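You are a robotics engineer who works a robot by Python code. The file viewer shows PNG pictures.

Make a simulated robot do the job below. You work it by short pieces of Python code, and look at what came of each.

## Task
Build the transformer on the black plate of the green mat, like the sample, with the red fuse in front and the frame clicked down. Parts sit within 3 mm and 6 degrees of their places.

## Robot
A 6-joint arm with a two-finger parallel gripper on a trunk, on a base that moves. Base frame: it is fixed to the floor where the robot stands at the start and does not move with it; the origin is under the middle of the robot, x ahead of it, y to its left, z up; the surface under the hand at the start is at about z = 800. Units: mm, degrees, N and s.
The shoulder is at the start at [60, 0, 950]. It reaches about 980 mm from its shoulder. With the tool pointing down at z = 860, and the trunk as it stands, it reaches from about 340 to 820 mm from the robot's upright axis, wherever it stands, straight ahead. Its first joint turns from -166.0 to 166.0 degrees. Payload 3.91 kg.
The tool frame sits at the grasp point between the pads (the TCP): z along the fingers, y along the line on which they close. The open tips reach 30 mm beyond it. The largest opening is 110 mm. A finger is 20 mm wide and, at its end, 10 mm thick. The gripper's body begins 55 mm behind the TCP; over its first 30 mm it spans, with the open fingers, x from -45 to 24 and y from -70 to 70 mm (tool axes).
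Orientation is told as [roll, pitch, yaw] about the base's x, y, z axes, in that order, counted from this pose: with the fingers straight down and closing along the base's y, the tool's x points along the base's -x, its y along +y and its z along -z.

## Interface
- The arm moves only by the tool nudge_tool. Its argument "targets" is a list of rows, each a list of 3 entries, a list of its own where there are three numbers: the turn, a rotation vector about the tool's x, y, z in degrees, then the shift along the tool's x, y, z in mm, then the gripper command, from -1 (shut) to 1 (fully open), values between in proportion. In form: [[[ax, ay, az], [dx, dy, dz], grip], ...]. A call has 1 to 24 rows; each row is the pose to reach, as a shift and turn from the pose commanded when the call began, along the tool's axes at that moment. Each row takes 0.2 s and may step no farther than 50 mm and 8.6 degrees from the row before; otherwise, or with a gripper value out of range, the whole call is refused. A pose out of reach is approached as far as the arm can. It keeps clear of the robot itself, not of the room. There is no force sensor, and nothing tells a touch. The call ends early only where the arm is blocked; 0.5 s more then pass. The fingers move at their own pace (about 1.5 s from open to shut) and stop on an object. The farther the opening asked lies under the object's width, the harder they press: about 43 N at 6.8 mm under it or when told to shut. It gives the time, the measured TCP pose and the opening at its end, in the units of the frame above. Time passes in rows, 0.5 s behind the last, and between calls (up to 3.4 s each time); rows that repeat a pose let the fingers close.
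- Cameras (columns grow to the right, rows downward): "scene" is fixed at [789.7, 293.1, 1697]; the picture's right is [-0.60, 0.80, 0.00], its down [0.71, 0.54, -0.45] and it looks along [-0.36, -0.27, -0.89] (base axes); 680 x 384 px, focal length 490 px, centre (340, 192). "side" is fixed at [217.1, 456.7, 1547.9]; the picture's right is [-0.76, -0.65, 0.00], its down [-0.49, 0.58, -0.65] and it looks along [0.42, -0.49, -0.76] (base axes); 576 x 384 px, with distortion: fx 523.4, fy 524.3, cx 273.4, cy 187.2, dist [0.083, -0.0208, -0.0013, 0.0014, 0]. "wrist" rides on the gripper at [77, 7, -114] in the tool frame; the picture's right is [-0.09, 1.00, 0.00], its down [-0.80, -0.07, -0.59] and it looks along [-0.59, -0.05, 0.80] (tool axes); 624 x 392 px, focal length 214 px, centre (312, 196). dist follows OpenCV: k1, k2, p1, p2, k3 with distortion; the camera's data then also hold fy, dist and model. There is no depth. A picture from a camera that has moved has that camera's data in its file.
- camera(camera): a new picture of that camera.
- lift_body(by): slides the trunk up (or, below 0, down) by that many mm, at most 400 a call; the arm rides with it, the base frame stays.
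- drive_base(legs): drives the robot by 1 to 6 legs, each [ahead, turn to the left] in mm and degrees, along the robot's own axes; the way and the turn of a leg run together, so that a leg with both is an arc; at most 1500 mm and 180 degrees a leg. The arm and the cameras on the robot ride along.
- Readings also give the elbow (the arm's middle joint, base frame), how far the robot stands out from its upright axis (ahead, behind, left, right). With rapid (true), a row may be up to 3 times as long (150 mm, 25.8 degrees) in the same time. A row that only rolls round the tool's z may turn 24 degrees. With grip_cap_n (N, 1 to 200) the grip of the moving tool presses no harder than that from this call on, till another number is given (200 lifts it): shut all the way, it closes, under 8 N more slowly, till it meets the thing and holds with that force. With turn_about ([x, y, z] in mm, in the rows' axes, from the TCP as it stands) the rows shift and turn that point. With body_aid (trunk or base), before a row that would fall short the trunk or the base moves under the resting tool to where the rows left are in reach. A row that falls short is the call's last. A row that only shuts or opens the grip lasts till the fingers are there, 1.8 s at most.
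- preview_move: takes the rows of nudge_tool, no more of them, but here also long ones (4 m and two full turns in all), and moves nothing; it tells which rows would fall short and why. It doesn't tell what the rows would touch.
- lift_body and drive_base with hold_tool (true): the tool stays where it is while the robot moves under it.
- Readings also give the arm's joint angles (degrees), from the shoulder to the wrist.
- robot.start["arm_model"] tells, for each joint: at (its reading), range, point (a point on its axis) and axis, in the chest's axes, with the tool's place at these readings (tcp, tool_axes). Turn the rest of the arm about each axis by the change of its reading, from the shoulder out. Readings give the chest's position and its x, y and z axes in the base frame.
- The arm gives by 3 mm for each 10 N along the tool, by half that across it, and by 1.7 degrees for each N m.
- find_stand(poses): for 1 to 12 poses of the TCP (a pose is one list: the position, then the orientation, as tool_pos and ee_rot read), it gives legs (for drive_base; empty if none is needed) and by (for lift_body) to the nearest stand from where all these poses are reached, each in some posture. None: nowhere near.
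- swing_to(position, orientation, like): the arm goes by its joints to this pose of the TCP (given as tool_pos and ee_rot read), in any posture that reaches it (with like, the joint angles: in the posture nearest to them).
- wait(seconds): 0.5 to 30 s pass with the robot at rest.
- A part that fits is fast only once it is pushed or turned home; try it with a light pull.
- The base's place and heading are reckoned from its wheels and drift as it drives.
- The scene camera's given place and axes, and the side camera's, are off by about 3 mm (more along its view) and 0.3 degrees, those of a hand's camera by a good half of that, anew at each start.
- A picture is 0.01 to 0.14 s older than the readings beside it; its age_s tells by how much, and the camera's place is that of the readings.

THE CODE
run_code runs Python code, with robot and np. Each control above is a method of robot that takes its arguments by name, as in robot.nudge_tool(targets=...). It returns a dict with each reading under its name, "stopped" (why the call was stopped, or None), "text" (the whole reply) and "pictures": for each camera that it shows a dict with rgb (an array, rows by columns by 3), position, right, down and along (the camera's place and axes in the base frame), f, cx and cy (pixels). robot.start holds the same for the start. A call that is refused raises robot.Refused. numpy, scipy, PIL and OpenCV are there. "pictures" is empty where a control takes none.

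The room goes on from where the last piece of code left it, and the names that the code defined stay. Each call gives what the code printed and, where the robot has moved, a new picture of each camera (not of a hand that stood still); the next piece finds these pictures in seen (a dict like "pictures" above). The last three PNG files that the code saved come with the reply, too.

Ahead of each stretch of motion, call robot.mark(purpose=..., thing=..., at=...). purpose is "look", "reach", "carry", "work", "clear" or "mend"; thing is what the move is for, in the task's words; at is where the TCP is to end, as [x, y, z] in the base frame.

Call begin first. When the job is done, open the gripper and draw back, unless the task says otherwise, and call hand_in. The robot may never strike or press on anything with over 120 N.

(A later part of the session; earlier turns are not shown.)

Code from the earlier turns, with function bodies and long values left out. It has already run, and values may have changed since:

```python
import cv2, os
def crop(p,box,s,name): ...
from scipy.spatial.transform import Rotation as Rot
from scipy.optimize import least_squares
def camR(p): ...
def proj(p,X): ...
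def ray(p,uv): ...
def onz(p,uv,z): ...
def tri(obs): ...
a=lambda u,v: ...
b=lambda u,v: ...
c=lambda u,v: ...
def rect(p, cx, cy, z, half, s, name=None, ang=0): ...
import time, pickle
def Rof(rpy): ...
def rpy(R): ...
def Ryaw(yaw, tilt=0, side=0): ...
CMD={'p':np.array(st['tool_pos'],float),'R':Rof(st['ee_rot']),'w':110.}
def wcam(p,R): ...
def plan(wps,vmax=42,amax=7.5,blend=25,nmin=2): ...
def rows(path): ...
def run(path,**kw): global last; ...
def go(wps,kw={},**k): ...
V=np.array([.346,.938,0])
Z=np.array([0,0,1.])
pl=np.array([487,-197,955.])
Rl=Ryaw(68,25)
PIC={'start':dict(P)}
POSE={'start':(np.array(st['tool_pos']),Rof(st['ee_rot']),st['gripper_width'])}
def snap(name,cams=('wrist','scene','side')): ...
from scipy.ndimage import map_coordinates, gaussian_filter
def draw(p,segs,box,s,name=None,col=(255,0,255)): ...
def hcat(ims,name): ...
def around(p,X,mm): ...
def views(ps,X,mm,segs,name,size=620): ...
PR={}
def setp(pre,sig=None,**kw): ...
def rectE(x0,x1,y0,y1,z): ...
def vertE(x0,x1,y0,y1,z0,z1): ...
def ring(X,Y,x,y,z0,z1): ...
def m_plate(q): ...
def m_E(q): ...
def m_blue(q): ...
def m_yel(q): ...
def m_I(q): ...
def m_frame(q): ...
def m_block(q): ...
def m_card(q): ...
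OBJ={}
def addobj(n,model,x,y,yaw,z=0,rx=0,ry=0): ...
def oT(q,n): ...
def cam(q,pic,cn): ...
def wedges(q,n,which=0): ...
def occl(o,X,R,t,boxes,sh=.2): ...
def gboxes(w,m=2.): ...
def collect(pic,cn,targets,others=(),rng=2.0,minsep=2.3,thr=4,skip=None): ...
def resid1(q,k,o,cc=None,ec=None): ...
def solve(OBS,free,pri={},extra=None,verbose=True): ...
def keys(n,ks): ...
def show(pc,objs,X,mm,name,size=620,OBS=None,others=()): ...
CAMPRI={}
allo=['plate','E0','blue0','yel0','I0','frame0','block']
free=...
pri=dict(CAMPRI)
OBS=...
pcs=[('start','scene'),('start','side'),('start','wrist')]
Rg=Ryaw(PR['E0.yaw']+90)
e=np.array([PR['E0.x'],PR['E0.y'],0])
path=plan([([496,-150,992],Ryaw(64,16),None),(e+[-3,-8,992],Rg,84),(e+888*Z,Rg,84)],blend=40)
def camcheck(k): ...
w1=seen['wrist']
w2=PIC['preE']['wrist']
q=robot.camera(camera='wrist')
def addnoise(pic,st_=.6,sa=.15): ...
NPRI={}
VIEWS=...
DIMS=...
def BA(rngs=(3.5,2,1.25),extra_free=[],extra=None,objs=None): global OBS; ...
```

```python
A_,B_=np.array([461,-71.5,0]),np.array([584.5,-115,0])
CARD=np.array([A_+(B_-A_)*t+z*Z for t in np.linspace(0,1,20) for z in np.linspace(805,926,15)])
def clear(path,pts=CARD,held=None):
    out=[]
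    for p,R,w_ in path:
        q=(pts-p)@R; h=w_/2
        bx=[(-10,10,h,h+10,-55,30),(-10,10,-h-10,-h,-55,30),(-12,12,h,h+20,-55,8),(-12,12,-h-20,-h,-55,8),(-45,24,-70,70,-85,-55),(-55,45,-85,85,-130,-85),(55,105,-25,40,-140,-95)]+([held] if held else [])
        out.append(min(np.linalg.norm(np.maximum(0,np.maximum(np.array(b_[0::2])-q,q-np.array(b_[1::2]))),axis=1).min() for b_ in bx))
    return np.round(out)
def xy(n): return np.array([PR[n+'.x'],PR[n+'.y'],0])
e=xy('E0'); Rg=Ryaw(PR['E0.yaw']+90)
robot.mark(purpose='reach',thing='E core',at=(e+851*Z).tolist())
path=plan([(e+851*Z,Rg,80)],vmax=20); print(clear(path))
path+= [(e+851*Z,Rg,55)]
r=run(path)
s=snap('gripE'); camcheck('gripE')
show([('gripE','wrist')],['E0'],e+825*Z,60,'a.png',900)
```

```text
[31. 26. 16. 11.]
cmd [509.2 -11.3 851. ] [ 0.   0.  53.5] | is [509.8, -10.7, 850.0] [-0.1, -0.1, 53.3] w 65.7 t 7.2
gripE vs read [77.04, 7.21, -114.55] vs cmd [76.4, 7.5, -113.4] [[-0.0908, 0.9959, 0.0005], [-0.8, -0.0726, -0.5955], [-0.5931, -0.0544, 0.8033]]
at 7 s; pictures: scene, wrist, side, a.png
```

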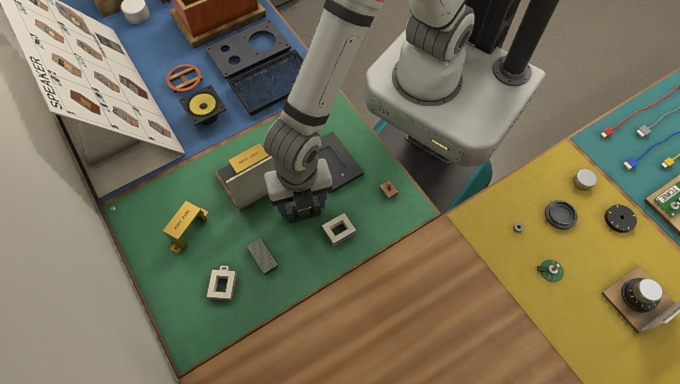

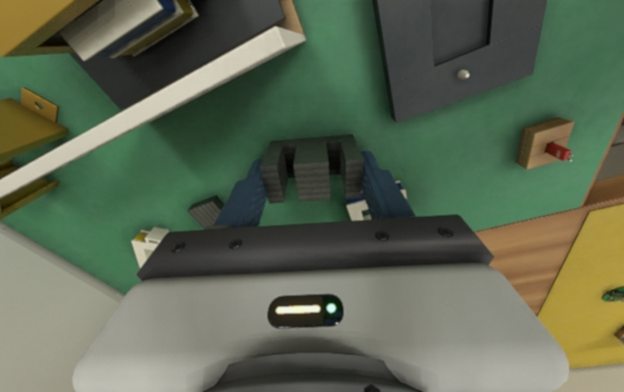

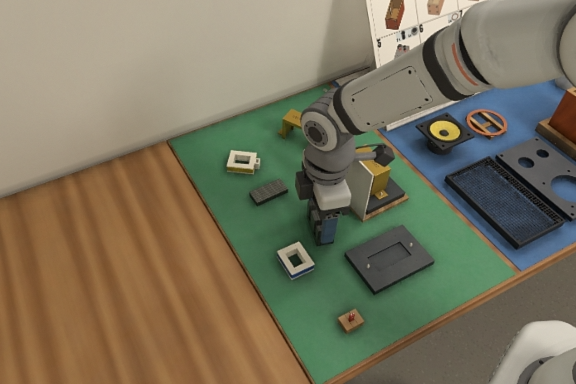

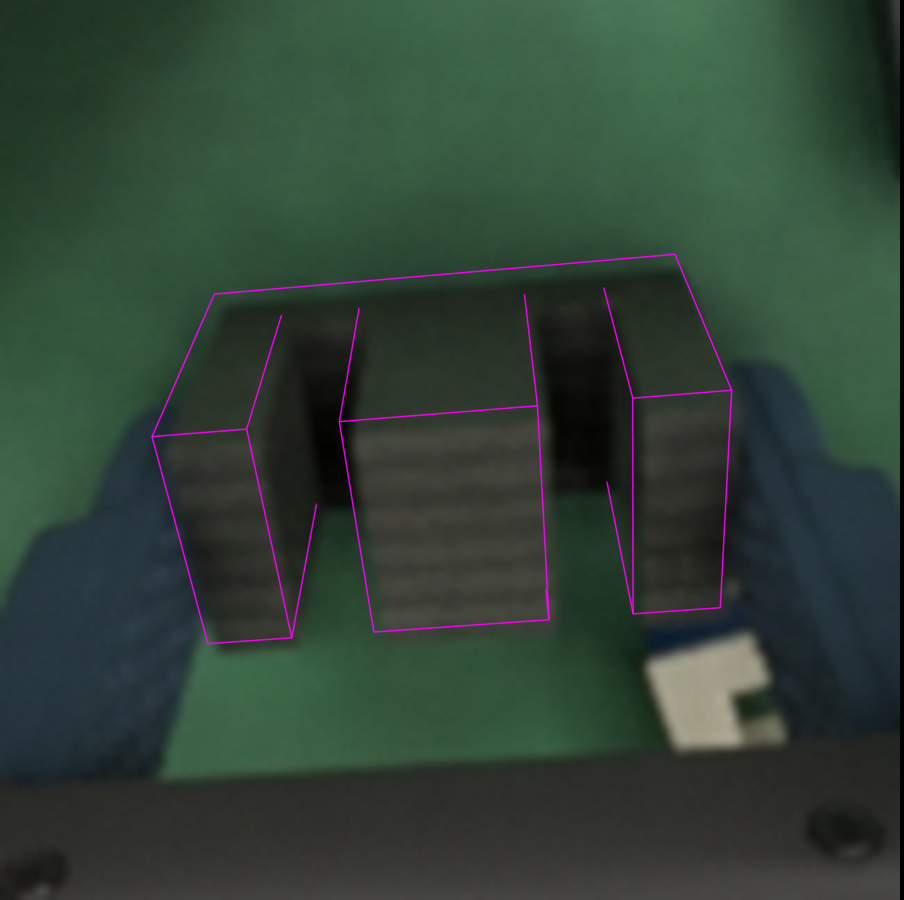

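```python
CM={'start':POSE['start'][:2],'look':(pl,Rl),'preE':(np.array([510.23,-11.08,888]),Ryaw(53.25)),'gripE':(CMD['p'].copy(),CMD['R'].copy())}
camT=np.array([77.4,6.9,-114.4]); camRt=Rot.from_matrix([camR(PIC[k]['wrist'])@POSE[k][1] for k in CM]).mean().as_matrix()
RAW={}
def blendpose(k,wc=2.):
    if k not in RAW: RAW[k]=(dict(PIC[k]['wrist']),POSE[k])
    w,(p,R,gw)=RAW[k]; u_,_,vt=np.linalg.svd(camR(w)); Rc=(u_@vt).T@camRt; pc=w['position']-Rc@camT
    pm,Rm=CM[k]; pm=pm+np.array([0,0,-.7])*(k!='start')
    Rb=Rot.from_matrix([Rm,R,Rc]).mean([wc,1,1]).as_matrix(); pb=(wc*pm+p+pc)/(wc+2)
    print(k,'read-cmd',np.round(p-CM[k][0],1),'cam-cmd',np.round(pc-CM[k][0],1),np.round(np.degrees(Rot.from_matrix(R@Rm.T).as_rotvec()),2).tolist(),np.round(np.degrees(Rot.from_matrix(Rc@Rm.T).as_rotvec()),2).tolist())
    PIC[k]['wrist']={**wcam(pb,Rb),'rgb':w['rgb']}; POSE[k]=(pb,Rb,gw)
for k in CM: blendpose(k)
def shot(name,wc=2.):
    snap(name); CM[name]=(CMD['p'].copy(),CMD['R'].copy()); RAW.pop(name,None); blendpose(name,wc); addnoise(name,.35,.08); return PIC[name]
pc_=xy('plate'); Rp=Ryaw(PR['plate.yaw']-90)
robot.mark(purpose='carry',thing='E core',at=(pc_+859*Z).tolist())
path=plan([(e+[0,3,895],Ryaw(52),None),([440,12,905],Ryaw(12),None),(pc_+[0,0,895],Rp,None),(pc_+869*Z,Rp,None)],blend=30)
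for (p,R,w_),c_ in zip(path,clear([(p,R,66) for p,R,_ in path])): print(p,rpy(R),c_)
print(robot.preview_move(targets=rows(path))['text'])
```

```text
start read-cmd [0. 0. 0.] cam-cmd [ 0.1 -0.3  1.3] [0.0, 0.0, 0.0] [0.01, -0.09, -0.08]
look read-cmd [ 0.6  0.7 -0.6] cam-cmd [ 0.2  0.9 -0.5] [0.07, 0.17, -0.02] [0.11, 0.19, -0.12]
preE read-cmd [-0.7  1.  -0.7] cam-cmd [-1.4 -0.7 -1.9] [-0.08, 0.06, -0.05] [-0.19, 0.13, 0.12]
gripE read-cmd [ 0.6  0.6 -1. ] cam-cmd [ 0.5  1.1 -0.8] [0.02, -0.14, -0.17] [0.04, -0.13, -0.15]
[509.2 -10.  869. ] [ 0.   0.  52.9] 29.0
[501.2  -6.3 891.2] [ 0.   0.  47.6] 33.0
[489.3  -2.5 897.3] [ 0.   0.  40.5] 32.0
[477.1   1.1 899.6] [ 0.   0.  33.4] 31.0
[464.8   4.6 901.4] [ 0.   0.  26.4] 28.0
[452.6   6.2 902.6] [ 0.   0.  19.3] 24.0
[440.4   4.9 902.9] [ 0.   0.  12.2] 26.0
[428.2   0.3 902.4] [0.  0.  5.1] 26.0
[415.9  -8.1 900.7] [ 0.   0.  -1.9] 30.0
[403.7 -18.3 898.5] [ 0.  0. -9.] 34.0
[391.5 -28.5 894. ] [  0.    0.  -16.1] 41.0
[384.  -34.8 882.2] [  0.    0.  -20.4] 42.0
[383.9 -34.8 869. ] [  0.    0.  -20.4] 40.0
every row is in reach
at 7 s; pictures: scene, wrist, side
```

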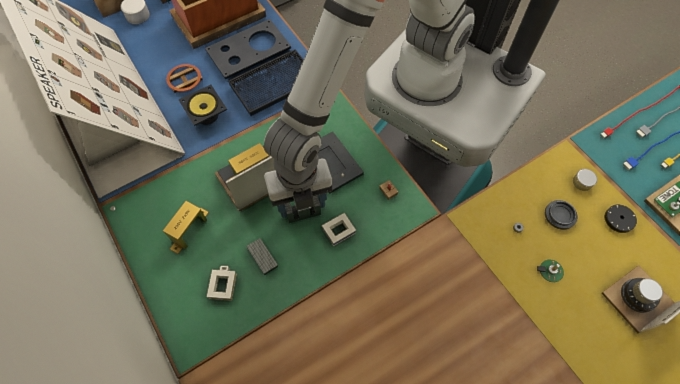

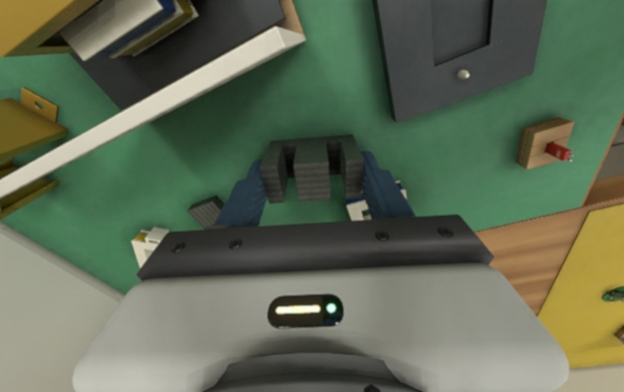

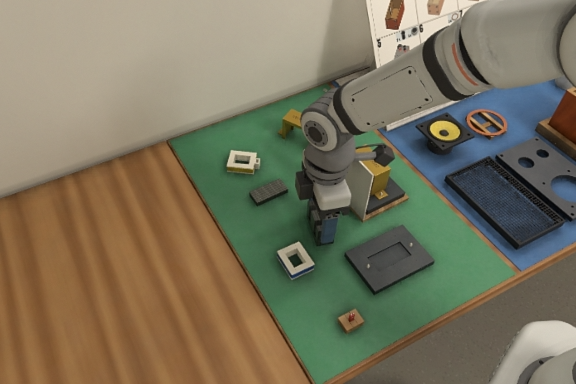

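```python
r=run(path)
s=shot('hovE')
addobj('E1',m_E,*xy('E0')[:2],PR['E0.yaw'])
addobj('E2',m_E,*xy('plate')[:2],PR['plate.yaw'],z=17.5)
show([('hovE','wrist')],['E2','plate'],pc_+825*Z,70,'a.png',1000)
```

```text
cmd [383.9 -34.8 869. ] [  0.    0.  -20.4] | is [384.4, -35.3, 869.5] [-0.1, 0.0, -20.3] w 65.7 t 10.3
hovE read-cmd [ 0.5 -0.5  0.5] cam-cmd [ 0.2 -0.2  1.7] [-0.09, 0.03, 0.14] [-0.04, -0.09, 0.02]
at 10 s; pictures: scene, wrist, side, a.png
```

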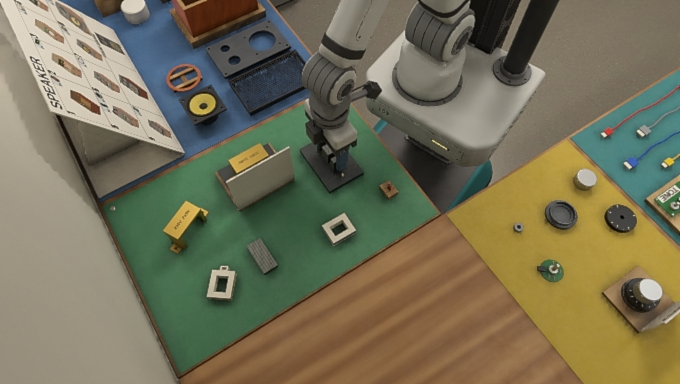

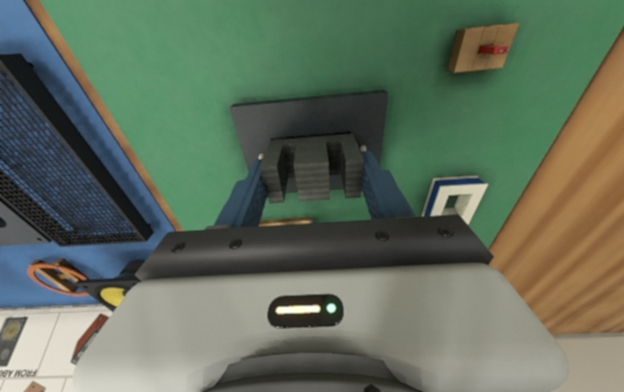

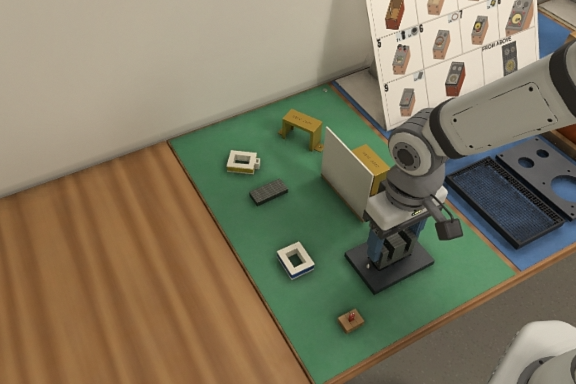

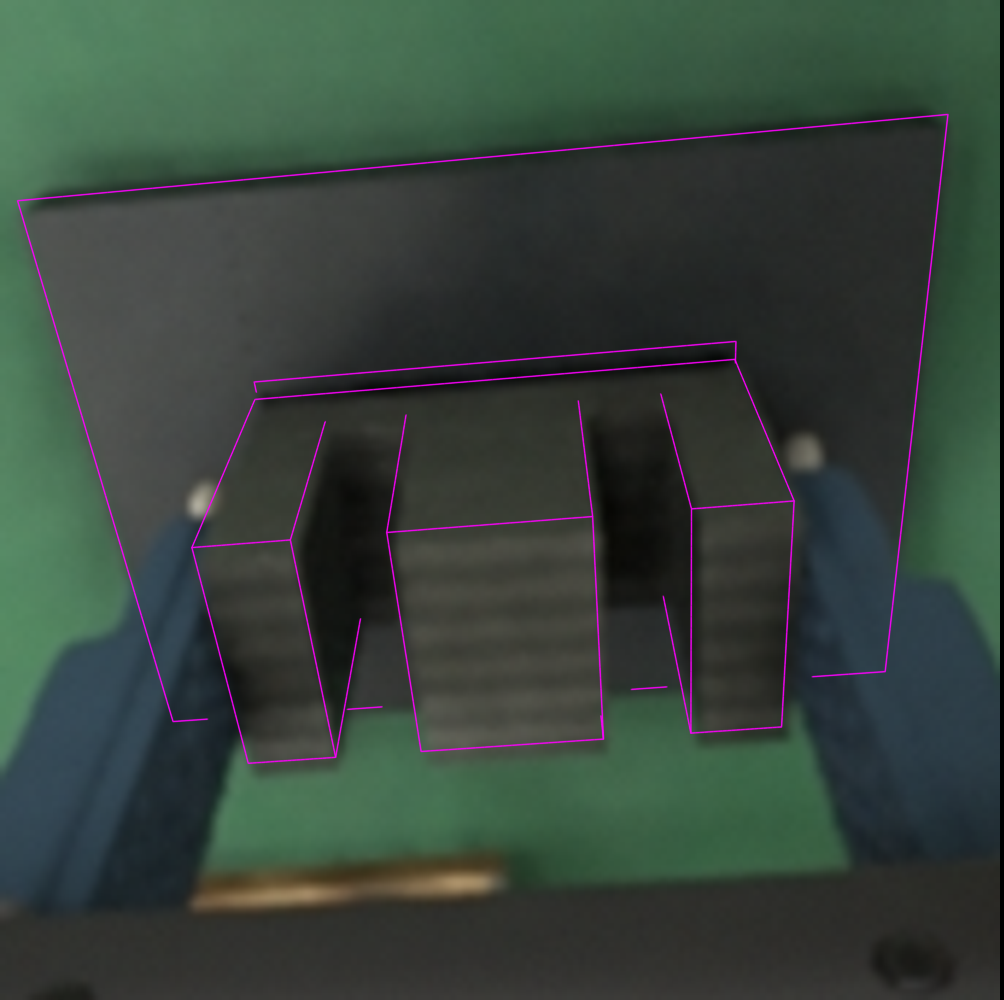

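```python
def tool(q,pic):
    p=PIC[pic]['wrist']; M=camR(p); pre='n_'+pic
    pos=p['position']+np.array([q[pre+'.t'+k] for k in 'xyz'])@M
    M=Rot.from_rotvec(np.radians([q[pre+'.a'+k] for k in 'xyz'])).as_matrix().T@M
    R=M.T@camRt; return R,pos-R@camT
def intool(q,pic,n):
    R,t=tool(q,pic); Ro,to=oT(q,n); return R.T@Ro,R.T@(to-t)
def rel(q,n,m):
    R,t=oT(q,m); Ro,to=oT(q,n); return R.T@(to-t),Rot.from_matrix(R.T@Ro).as_euler('xyz',degrees=True)
def same(q,p1,n1,p2,n2,st_=.15,sa=.15):
    R1,t1=intool(q,p1,n1); R2,t2=intool(q,p2,n2)
    return list((t1-t2)/st_)+list(np.degrees(Rot.from_matrix(R1.T@R2).as_rotvec())/sa)
PR['E2.yaw']=PR['plate.yaw']-180
for k in ('start','look','preE'): addnoise(k,.4 if k!='start' else .5,.09)
addnoise('gripE',.35,.08)
VIEWS[('gripE','wrist')]=['plate','E1','block']; VIEWS[('hovE','wrist')]=['plate','E2','block','blue0']
EXTRA=[lambda q: same(q,'gripE','E1','hovE','E2')+[intool(q,'gripE','E1')[1][1]/.3]]
XF=keys('E1','x y yaw')+keys('E2','x y z yaw rx ry')
ex=lambda q: sum([f(q) for f in EXTRA],[])
# start the held core from the observed shift
for n,d in (('E1',Rg@np.array([-1.3,1,0])),('E2',Rp@np.array([-.8,.8,0]))):
    PR[n+'.x']+=d[0]; PR[n+'.y']+=d[1]
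t0=time.time(); BA((2.5,1.5,1.25),XF,ex); print(time.time()-t0)
print(rel(PR,'E2','plate'), intool(PR,'hovE','E2')[1], tool(PR,'hovE')[1])
show([('hovE','wrist')],['E2','plate'],pc_+825*Z,70,'a.png',1000,OBS=OBS)
show([('gripE','wrist')],['E1'],e+825*Z,60,'b.png',900,OBS=OBS)
show([('hovE','side'),('hovE','scene')],['E2','plate'],pc_+825*Z,70,'c.png',800)
```

```text
cam_scene: tx=-0.82(1.86) ax=0.20(0.11) ty=1.73(1.83) ay=0.01(0.11) tz=0.62(1.95) az=0.04(0.10) 
cam_side: tx=0.52(1.49) ax=0.02(0.09) ty=-0.81(1.49) ay=0.11(0.10) tz=3.62(1.69) az=0.03(0.09) 
cam_wrist: tx=-0.30(0.31) ax=0.11(0.06) ty=0.30(0.68) ay=-0.05(0.07) tz=-1.18(0.87) az=-0.13(0.08) 
n_start: tx=-0.18(0.41) ax=0.02(0.06) ty=0.19(0.41) ay=-0.01(0.06) tz=-0.06(0.38) az=-0.07(0.06) 
n_look: tx=0.07(0.34) ax=0.00(0.07) ty=0.10(0.33) ay=0.02(0.06) tz=-0.25(0.34) az=0.06(0.06) 
n_preE: tx=-0.01(0.25) ax=0.06(0.06) ty=0.10(0.26) ay=0.03(0.05) tz=0.01(0.24) az=-0.04(0.05) 
n_hovE: tx=0.29(0.30) ax=-0.04(0.07) ty=-0.19(0.29) ay=0.01(0.06) tz=0.41(0.26) az=0.01(0.05) 
n_gripE: tx=0.15(0.25) ax=0.01(0.06) ty=-0.07(0.25) ay=0.00(0.05) tz=-0.24(0.26) az=0.00(0.06) 
mat: z=801.32(0.94) 
plate: x=384.94(0.39) y=-35.37(0.34) yaw=69.61(0.10) 
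E0: x=510.00(0.37) y=-11.59(0.35) yaw=-36.50(0.18) 
blue0: x=498.46(0.40) y=70.39(0.38) yaw=68.58(0.46) 
yel0: x=717.15(0.62) y=-35.64(0.60) yaw=122.44(0.79) 
I0: x=630.38(0.57) y=-13.70(0.77) yaw=71.31(0.42) 
frame0: x=674.04(0.61) y=-165.48(0.56) yaw=7.67(0.13) 
block: x=367.66(0.42) y=98.85(0.41) yaw=69.57(0.23) 
pl: L=119.86(0.25) W=83.97(0.16) H=11.42(0.25) l=67.31(0.61) w=30.74(0.09) 
e: L=65.72(0.19) T=30.08(0.12) H=43.42(0.18) o=10.94(0.08) c=22.37(0.10) 
c: A=43.39(0.33) B=51.33(0.43) H=15.78(0.23) a=21.85(0.19) b=30.16(0.32) 
i: L=66.40(1.38) T=31.00(0.43) H=10.33(0.39) 
f: L=71.22(0.23) T=34.31(0.11) H=52.31(0.17) fx=51.52(0.21) fy=10.02(0.09) lw=7.35(0.17) 
k: L=32.21(0.10) W=24.19(0.09) H=11.76(0.26) 
E1: x=509.12(0.37) y=-10.58(0.37) yaw=-36.82(0.16) 
E2: x=384.52(0.41) y=-34.50(0.33) z=18.41(0.27) yaw=-110.57(0.15) rx=-0.11(0.14) ry=0.02(0.14) 
25.29985547065735
(array([ 0.7,  0.7, 18.4]), array([ -0.1,   0. , 179.8])) [ 0.   0.3 49.1] [384.4 -34.8 868.8]
at 10 s; pictures: a.png, b.png, c.png
```

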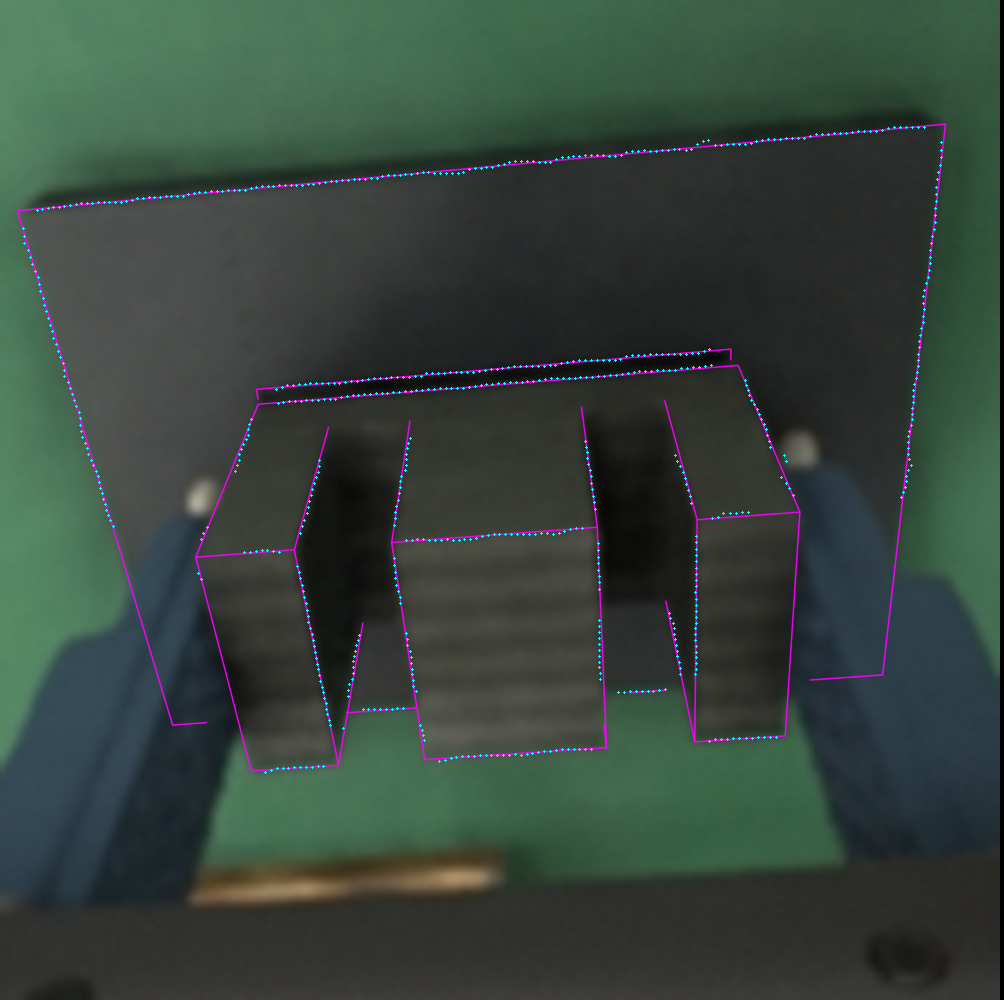

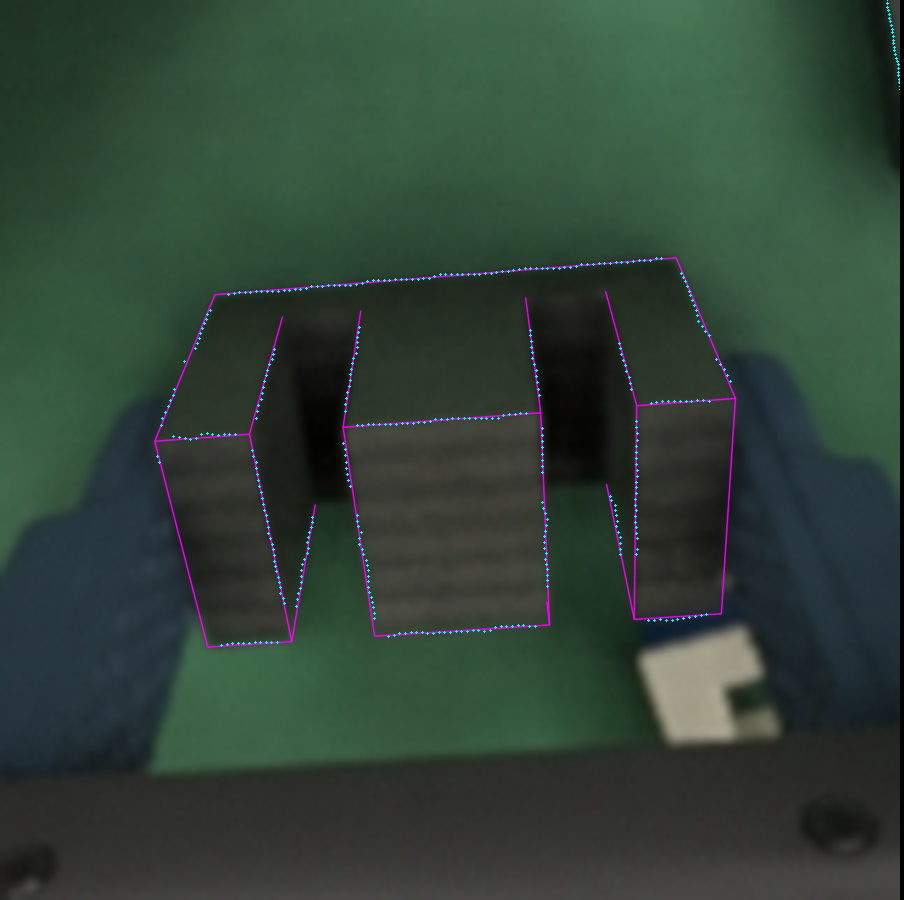

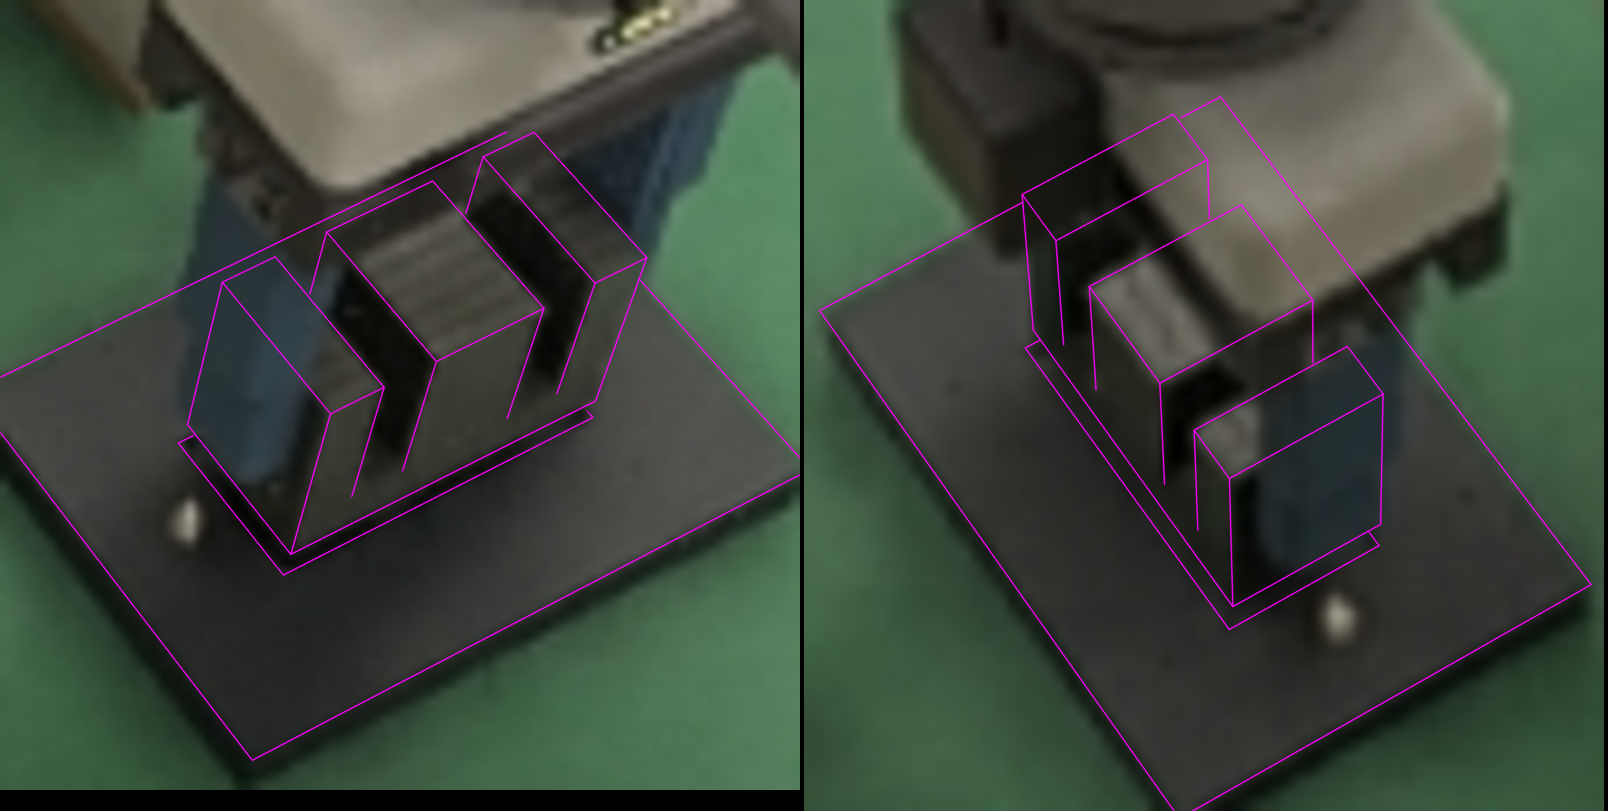

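```python
def fix(n,tpos,tyaw,level=False):
    """command pose that brings held object n to tpos (xy) and tyaw, same height"""
    Ro,to=oT(PR,n); dy=(tyaw-PR[n+'.yaw']+90)%180-90
    dR=Rot.from_euler('z',dy,degrees=True).as_matrix()
    if level: dR=Rot.from_euler('z',PR[n+'.yaw']+dy,degrees=True).as_matrix()@Ro.T
    t=np.array([tpos[0],tpos[1],to[2]])
    return t+dR@(CMD['p']-to), dR@CMD['R']
p1,R1=fix('E2',xy('plate'),PR['plate.yaw']); print(p1,rpy(R1))
robot.mark(purpose='carry',thing='E core',at=(p1-12*Z).tolist())
r=run([(p1-2*Z,R1,55),(p1-4.5*Z,R1,55),(p1-7*Z,R1,55),(p1-9.5*Z,R1,55),(p1-12*Z,R1,55)])
s=shot('inE')
addobj('E3',m_E,*xy('plate')[:2],PR['plate.yaw']-180,z=7.4)
def local(pic,n,refs,free='x y z yaw rx ry',rngs=(2.5,1.5,1.25),others=(),extra=None,more=[],skip=None,pri2={}):
    global LOBS
    nk=[k for k in NPRI if k.startswith('n_'+pic+'.')]
    pri={k:(0,1.0 if '.t' in k else .2) for k in nk}; pri.update(pri2)
    for it,rg in enumerate(rngs):
        LOBS=collect(pic,'wrist',([n] if n else [])+refs,['card']+list(others),rng=rg,skip=skip)
        solve(LOBS,nk+(keys(n,free) if n else [])+more,pri,extra=extra,verbose=it==len(rngs)-1)
local('inE','E3',['plate','block','blue0'])
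print(rel(PR,'E3','plate'), intool(PR,'inE','E3')[1], tool(PR,'inE')[1])
show([('inE','wrist')],['E3','plate'],pc_+825*Z,70,'a.png',1000,OBS=LOBS)
```

```text
[384.4 -35.7 869. ] [  0.    0.  -20.3]
cmd [384.4 -35.7 857. ] [  0.    0.  -20.3] | is [386.1, -34.6, 858.6] [-0.1, -0.1, -20.3] w 65.7 t 11.7
inE read-cmd [1.7 1.1 1.6] cam-cmd [-0.   0.1  1.3] [-0.13, -0.06, -0.03] [-0.23, -0.15, -0.1]

n_inE: tx=-0.27(0.32) ax=-0.14(0.10) ty=0.01(0.30) ay=-0.01(0.08) tz=-1.13(0.17) az=0.07(0.05) 
E3: x=384.50(0.27) y=-35.21(0.20) z=7.97(0.26) yaw=-110.58(0.18) rx=-0.28(0.36) ry=0.03(0.25) 
(array([-0. ,  0.5,  8. ]), array([ -0.3,   0. , 179.8])) [ 0.1  0.3 49.2] [384.3 -35.5 858.5]
at 12 s; pictures: scene, wrist, side, a.png
```

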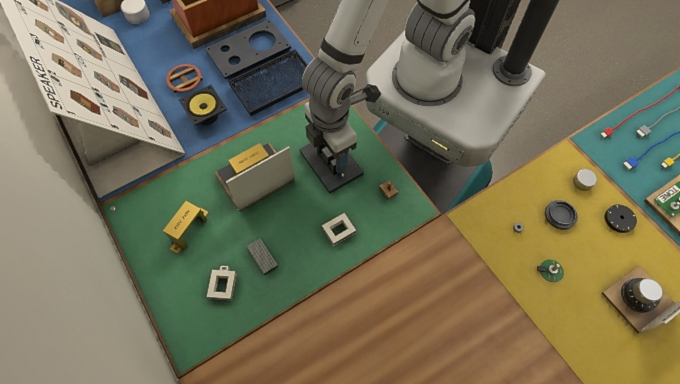

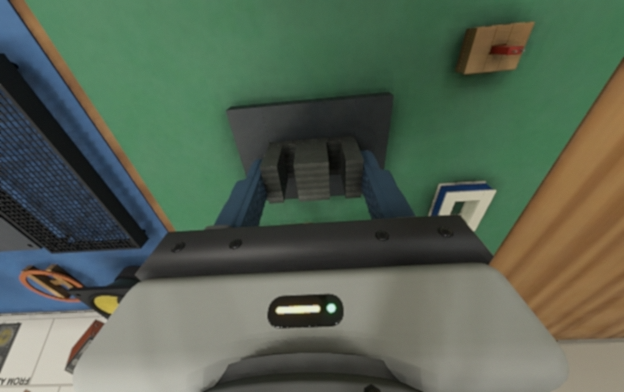

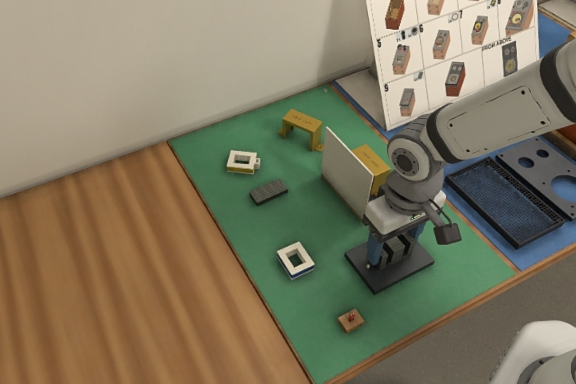

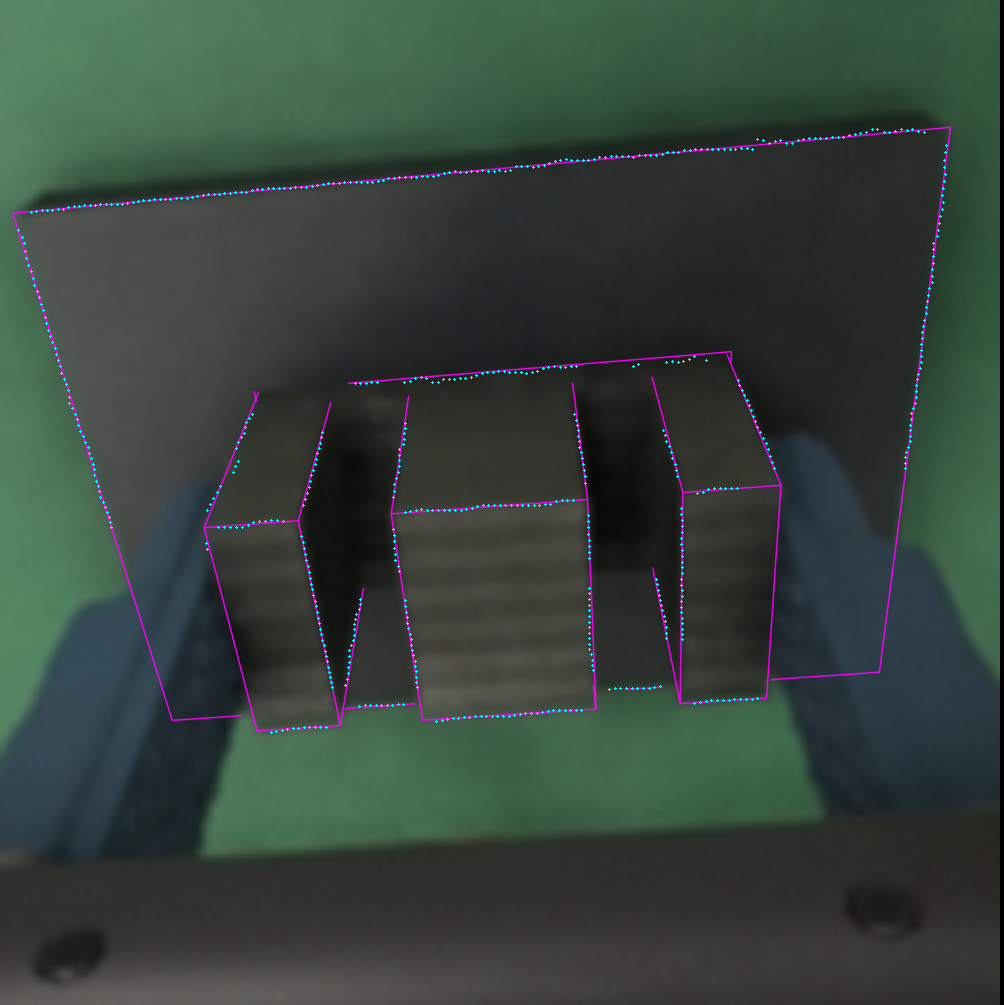

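```python
p0=CMD['p'].copy(); Rc=CMD['R'].copy()
ya=PR['yel0.yaw']; hd=np.array([-np.sin(np.radians(ya)),np.cos(np.radians(ya)),0])
gy=xy('yel0')+hd*4.7; Ry=Ryaw(ya-180)
robot.mark(purpose='clear',thing='E core',at=(p0+45*Z).tolist())
keep=dict(CMD); CMD['w']=78.
path=plan([(p0+[0,0,52],Rc,78),([480,42,925],Ryaw(-32),78),([660,-5,915],Ryaw(-52),78),(gy+[0,0,895],Ry,78),(gy+866*Z,Ry,78)],blend=45)
CMD.update(keep)
for (p,R,w_),c_ in zip(path,clear(path)): print(p,rpy(R),c_)
print(robot.preview_move(targets=rows(path))['text'])
```

```text
[384.4 -35.7 876. ] [  0.    0.  -20.3] 40.0
[397.3 -25.2 907.2] [  0.    0.  -21.9] 48.0
[428.8   0.4 916.4] [  0.    0.  -25.7] 48.0
[462.2  24.9 921.5] [  0.    0.  -29.8] 43.0
[502.6  33.8 923.3] [  0.    0.  -34.5] 53.0
[543.4  25.4 921.5] [  0.   0. -39.] 59.0
[583.9  14.9 919.2] [  0.    0.  -43.5] 63.0
[624.3   4.2 916.9] [  0.   0. -48.] 63.0
[663.4  -9.5 911.6] [  0.    0.  -52.3] 70.0
[698.3 -28.9 899.6] [  0.   0. -56.] 78.0
[713.2 -38.2 880. ] [  0.    0.  -57.6] 76.0
[713.2 -38.2 866. ] [  0.    0.  -57.6] 69.0
every row is in reach
at 12 s; pictures: scene, wrist, side
```

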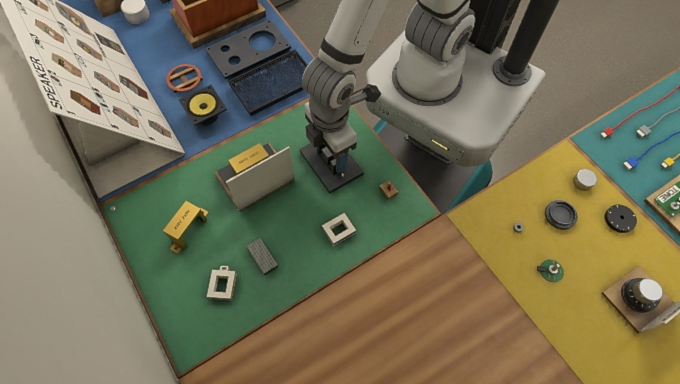

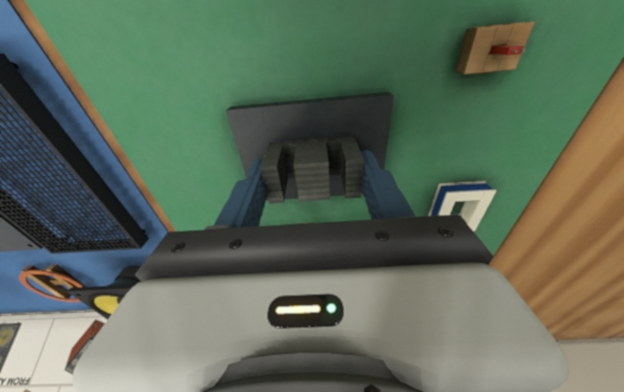

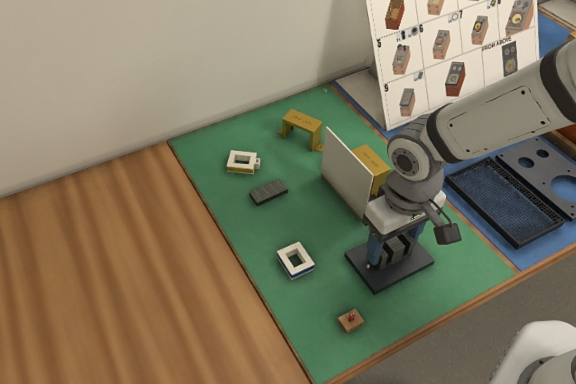

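```python
path[0]=(p0+[0,0,22],Rc,78); path[1]=(p0+[5,4,50],Ryaw(-21),78); path[2]=(np.array([424,-3,917.]),Ryaw(-25),78)
robot.mark(purpose='clear',thing='E core',at=(p0+22*Z).tolist())
r=run([(p0,Rc,78)]+path) if False else None
# release and flow on in one call
robot.mark(purpose='clear',thing='E core',at=p0.tolist())
r=run([(p0,Rc,78)])
robot.mark(purpose='reach',thing='yellow coil',at=(gy+835*Z).tolist())
r=run(path)
s=shot('preY')
show([('preY','wrist')],['yel0'],xy('yel0')+810*Z,55,'a.png',1000)
show([('preY','side'),('preY','scene')],['E3','plate'],pc_+825*Z,70,'c.png',800)
```

```text
cmd [384.4 -35.7 857. ] [  0.    0.  -20.3] | is [384.6, -34.0, 857.4] [-0.1, -0.1, -20.3] w 77.5 t 12.2
cmd [713.2 -38.2 866. ] [  0.    0.  -57.6] | is [714.9, -37.6, 866.1] [-0.2, -0.1, -57.4] w 77.5 t 15.1
preY read-cmd [1.7 0.6 0.1] cam-cmd [ 1.1 -1.  -1.4] [-0.19, 0.11, 0.16] [-0.28, -0.01, 0.21]
at 15 s; pictures: scene, wrist, side, a.png, c.png
```

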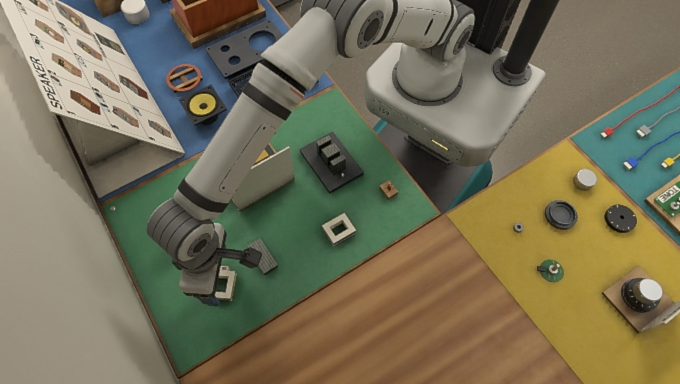

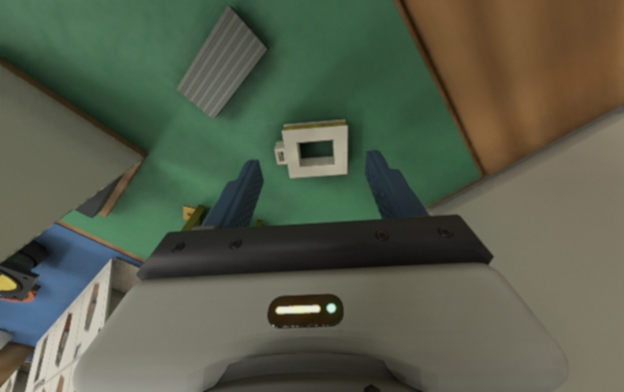

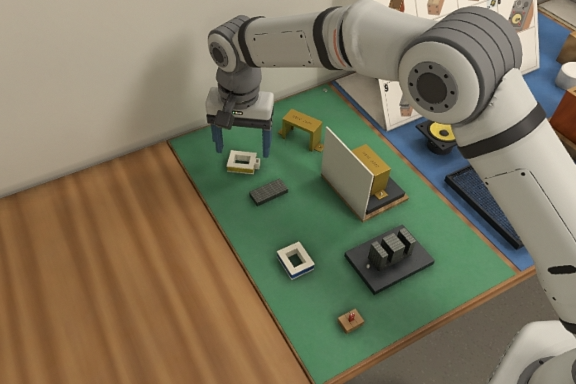

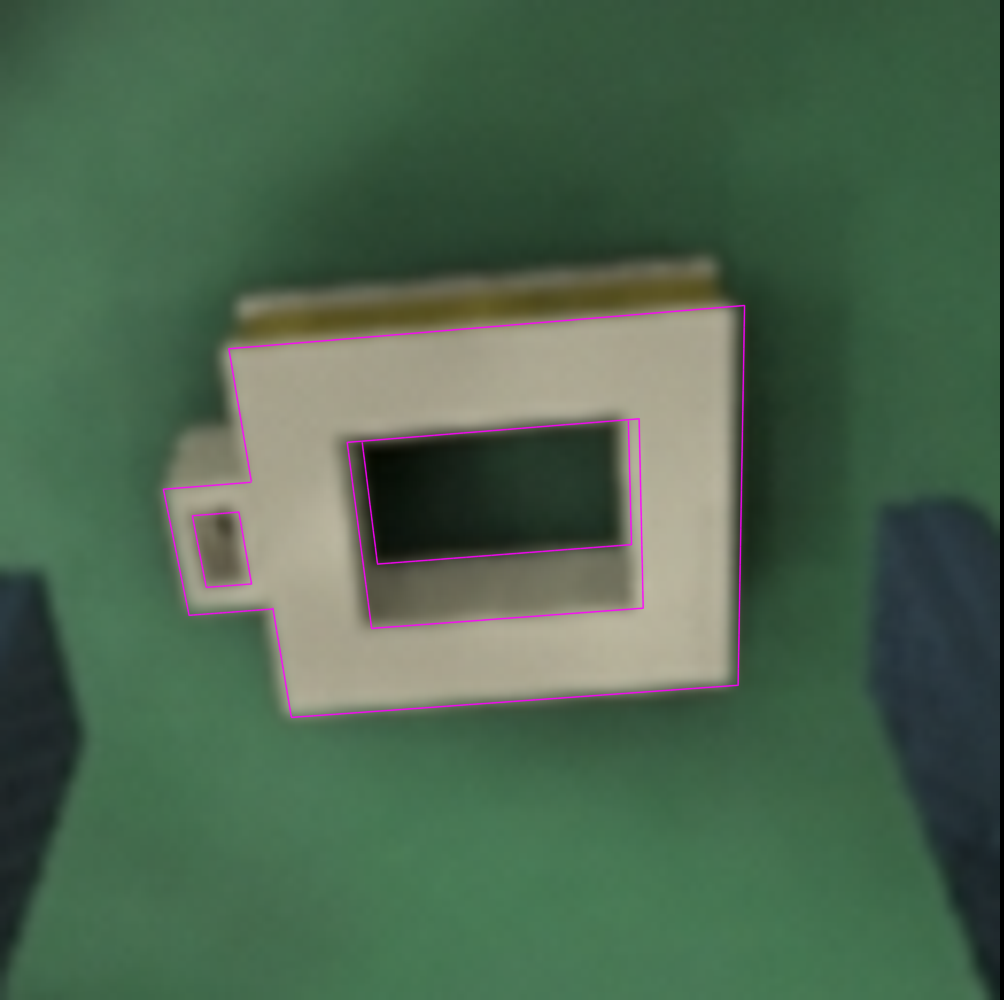

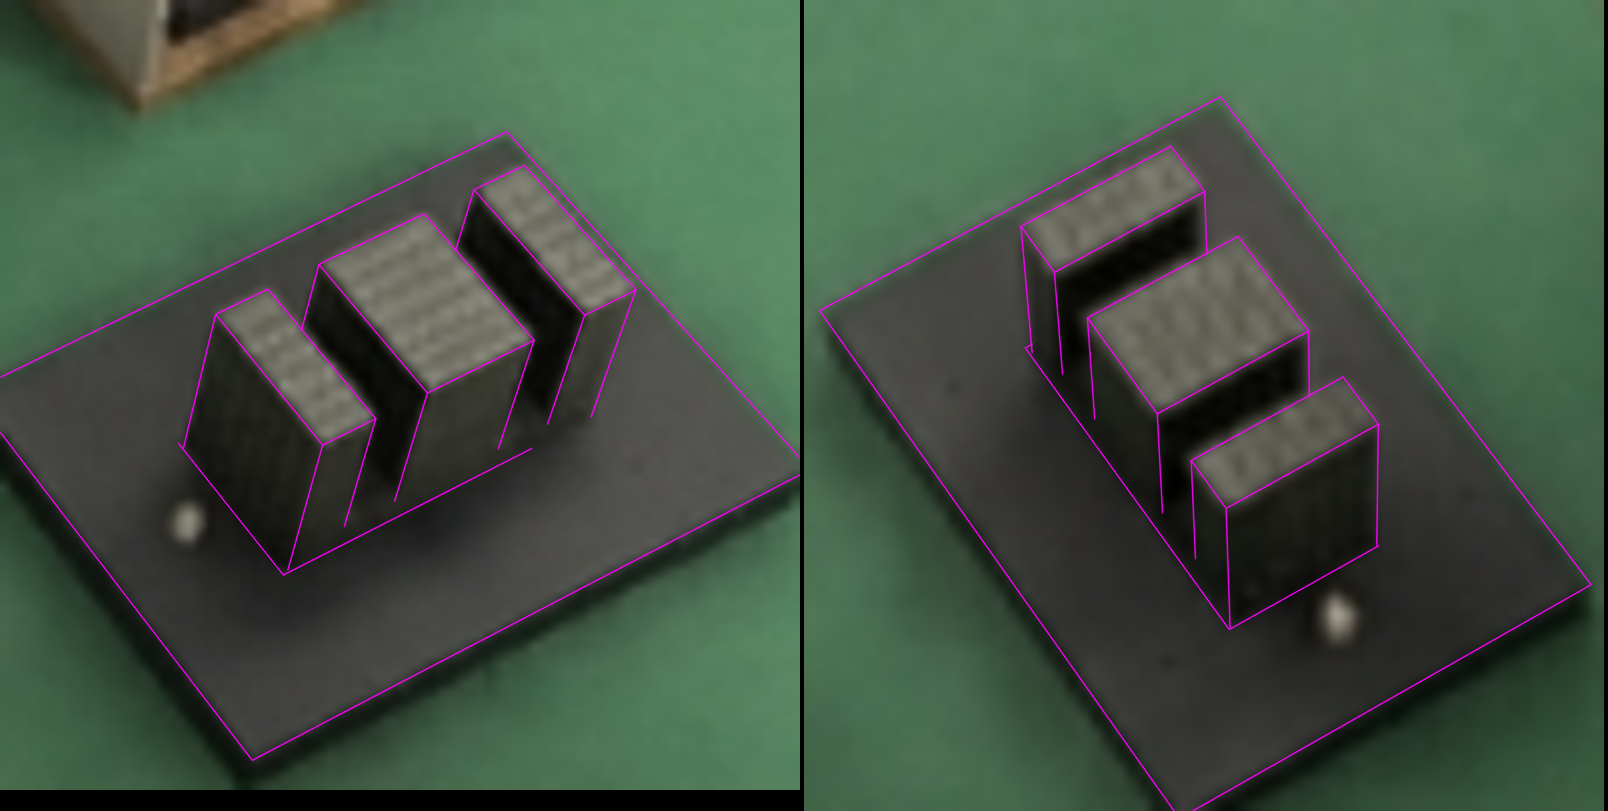

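```python
raw=PIC['preY']['wrist']['rgb']
# edge profiles: is the blur symmetric in coded or in linear values?
print(raw[150,344:353,1], raw[165,284:294,1], raw[172:183,320,1], raw[135:147,315,1])
VIEWS[('preY','wrist')]=['yel0','I0']
for g_ in (2.2,1.):
    PIC['preY']['wrist']['rgb']=(raw/255.)**g_*255
    local('preY','yel0',['I0'],'x y yaw',more=keys('c','A B H a b')+keys('h','w d sx sy sc')+keys('i','L T'))
PIC['preY']['wrist']['rgb']=raw
show([('preY','wrist')],['yel0'],xy('yel0')+810*Z,55,'a.png',1000,OBS=LOBS)
```

```text
[176 178 165 116  57  41  40  43  50] [ 96  92  93 121 158 167 165 163 164 164] [167 168 167 151 111  85  86  87  90  94  97] [164 165 166 168 170 152 102  51  41  44  45  46]

n_preY: tx=0.26(0.80) ax=0.07(0.18) ty=-0.17(0.78) ay=0.06(0.15) tz=-0.19(0.97) az=-0.04(0.15) 
yel0: x=716.41(1.13) y=-35.39(0.47) yaw=122.35(0.27) 
c: A=42.73(0.40) B=50.50(0.53) H=15.52(0.32) a=22.52(0.20) b=30.51(0.39) 
h: w=14.16(0.42) d=33.84(0.31) sx=8.86(0.82) sy=4.75(0.36) sc=29.41(0.30) 
i: L=65.40(0.39) T=31.58(2.30) 

n_preY: tx=0.23(0.80) ax=0.06(0.18) ty=-0.18(0.78) ay=0.09(0.14) tz=-0.13(0.97) az=-0.06(0.14) 
yel0: x=716.46(1.13) y=-35.35(0.46) yaw=122.40(0.26) 
c: A=42.94(0.39) B=50.82(0.52) H=15.88(0.30) a=21.82(0.19) b=30.13(0.38) 
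h: w=14.39(0.37) d=34.02(0.31) sx=8.45(0.86) sy=4.54(0.36) sc=29.48(0.30) 
i: L=65.72(0.38) T=31.55(2.29)
at 15 s; pictures: a.png
```

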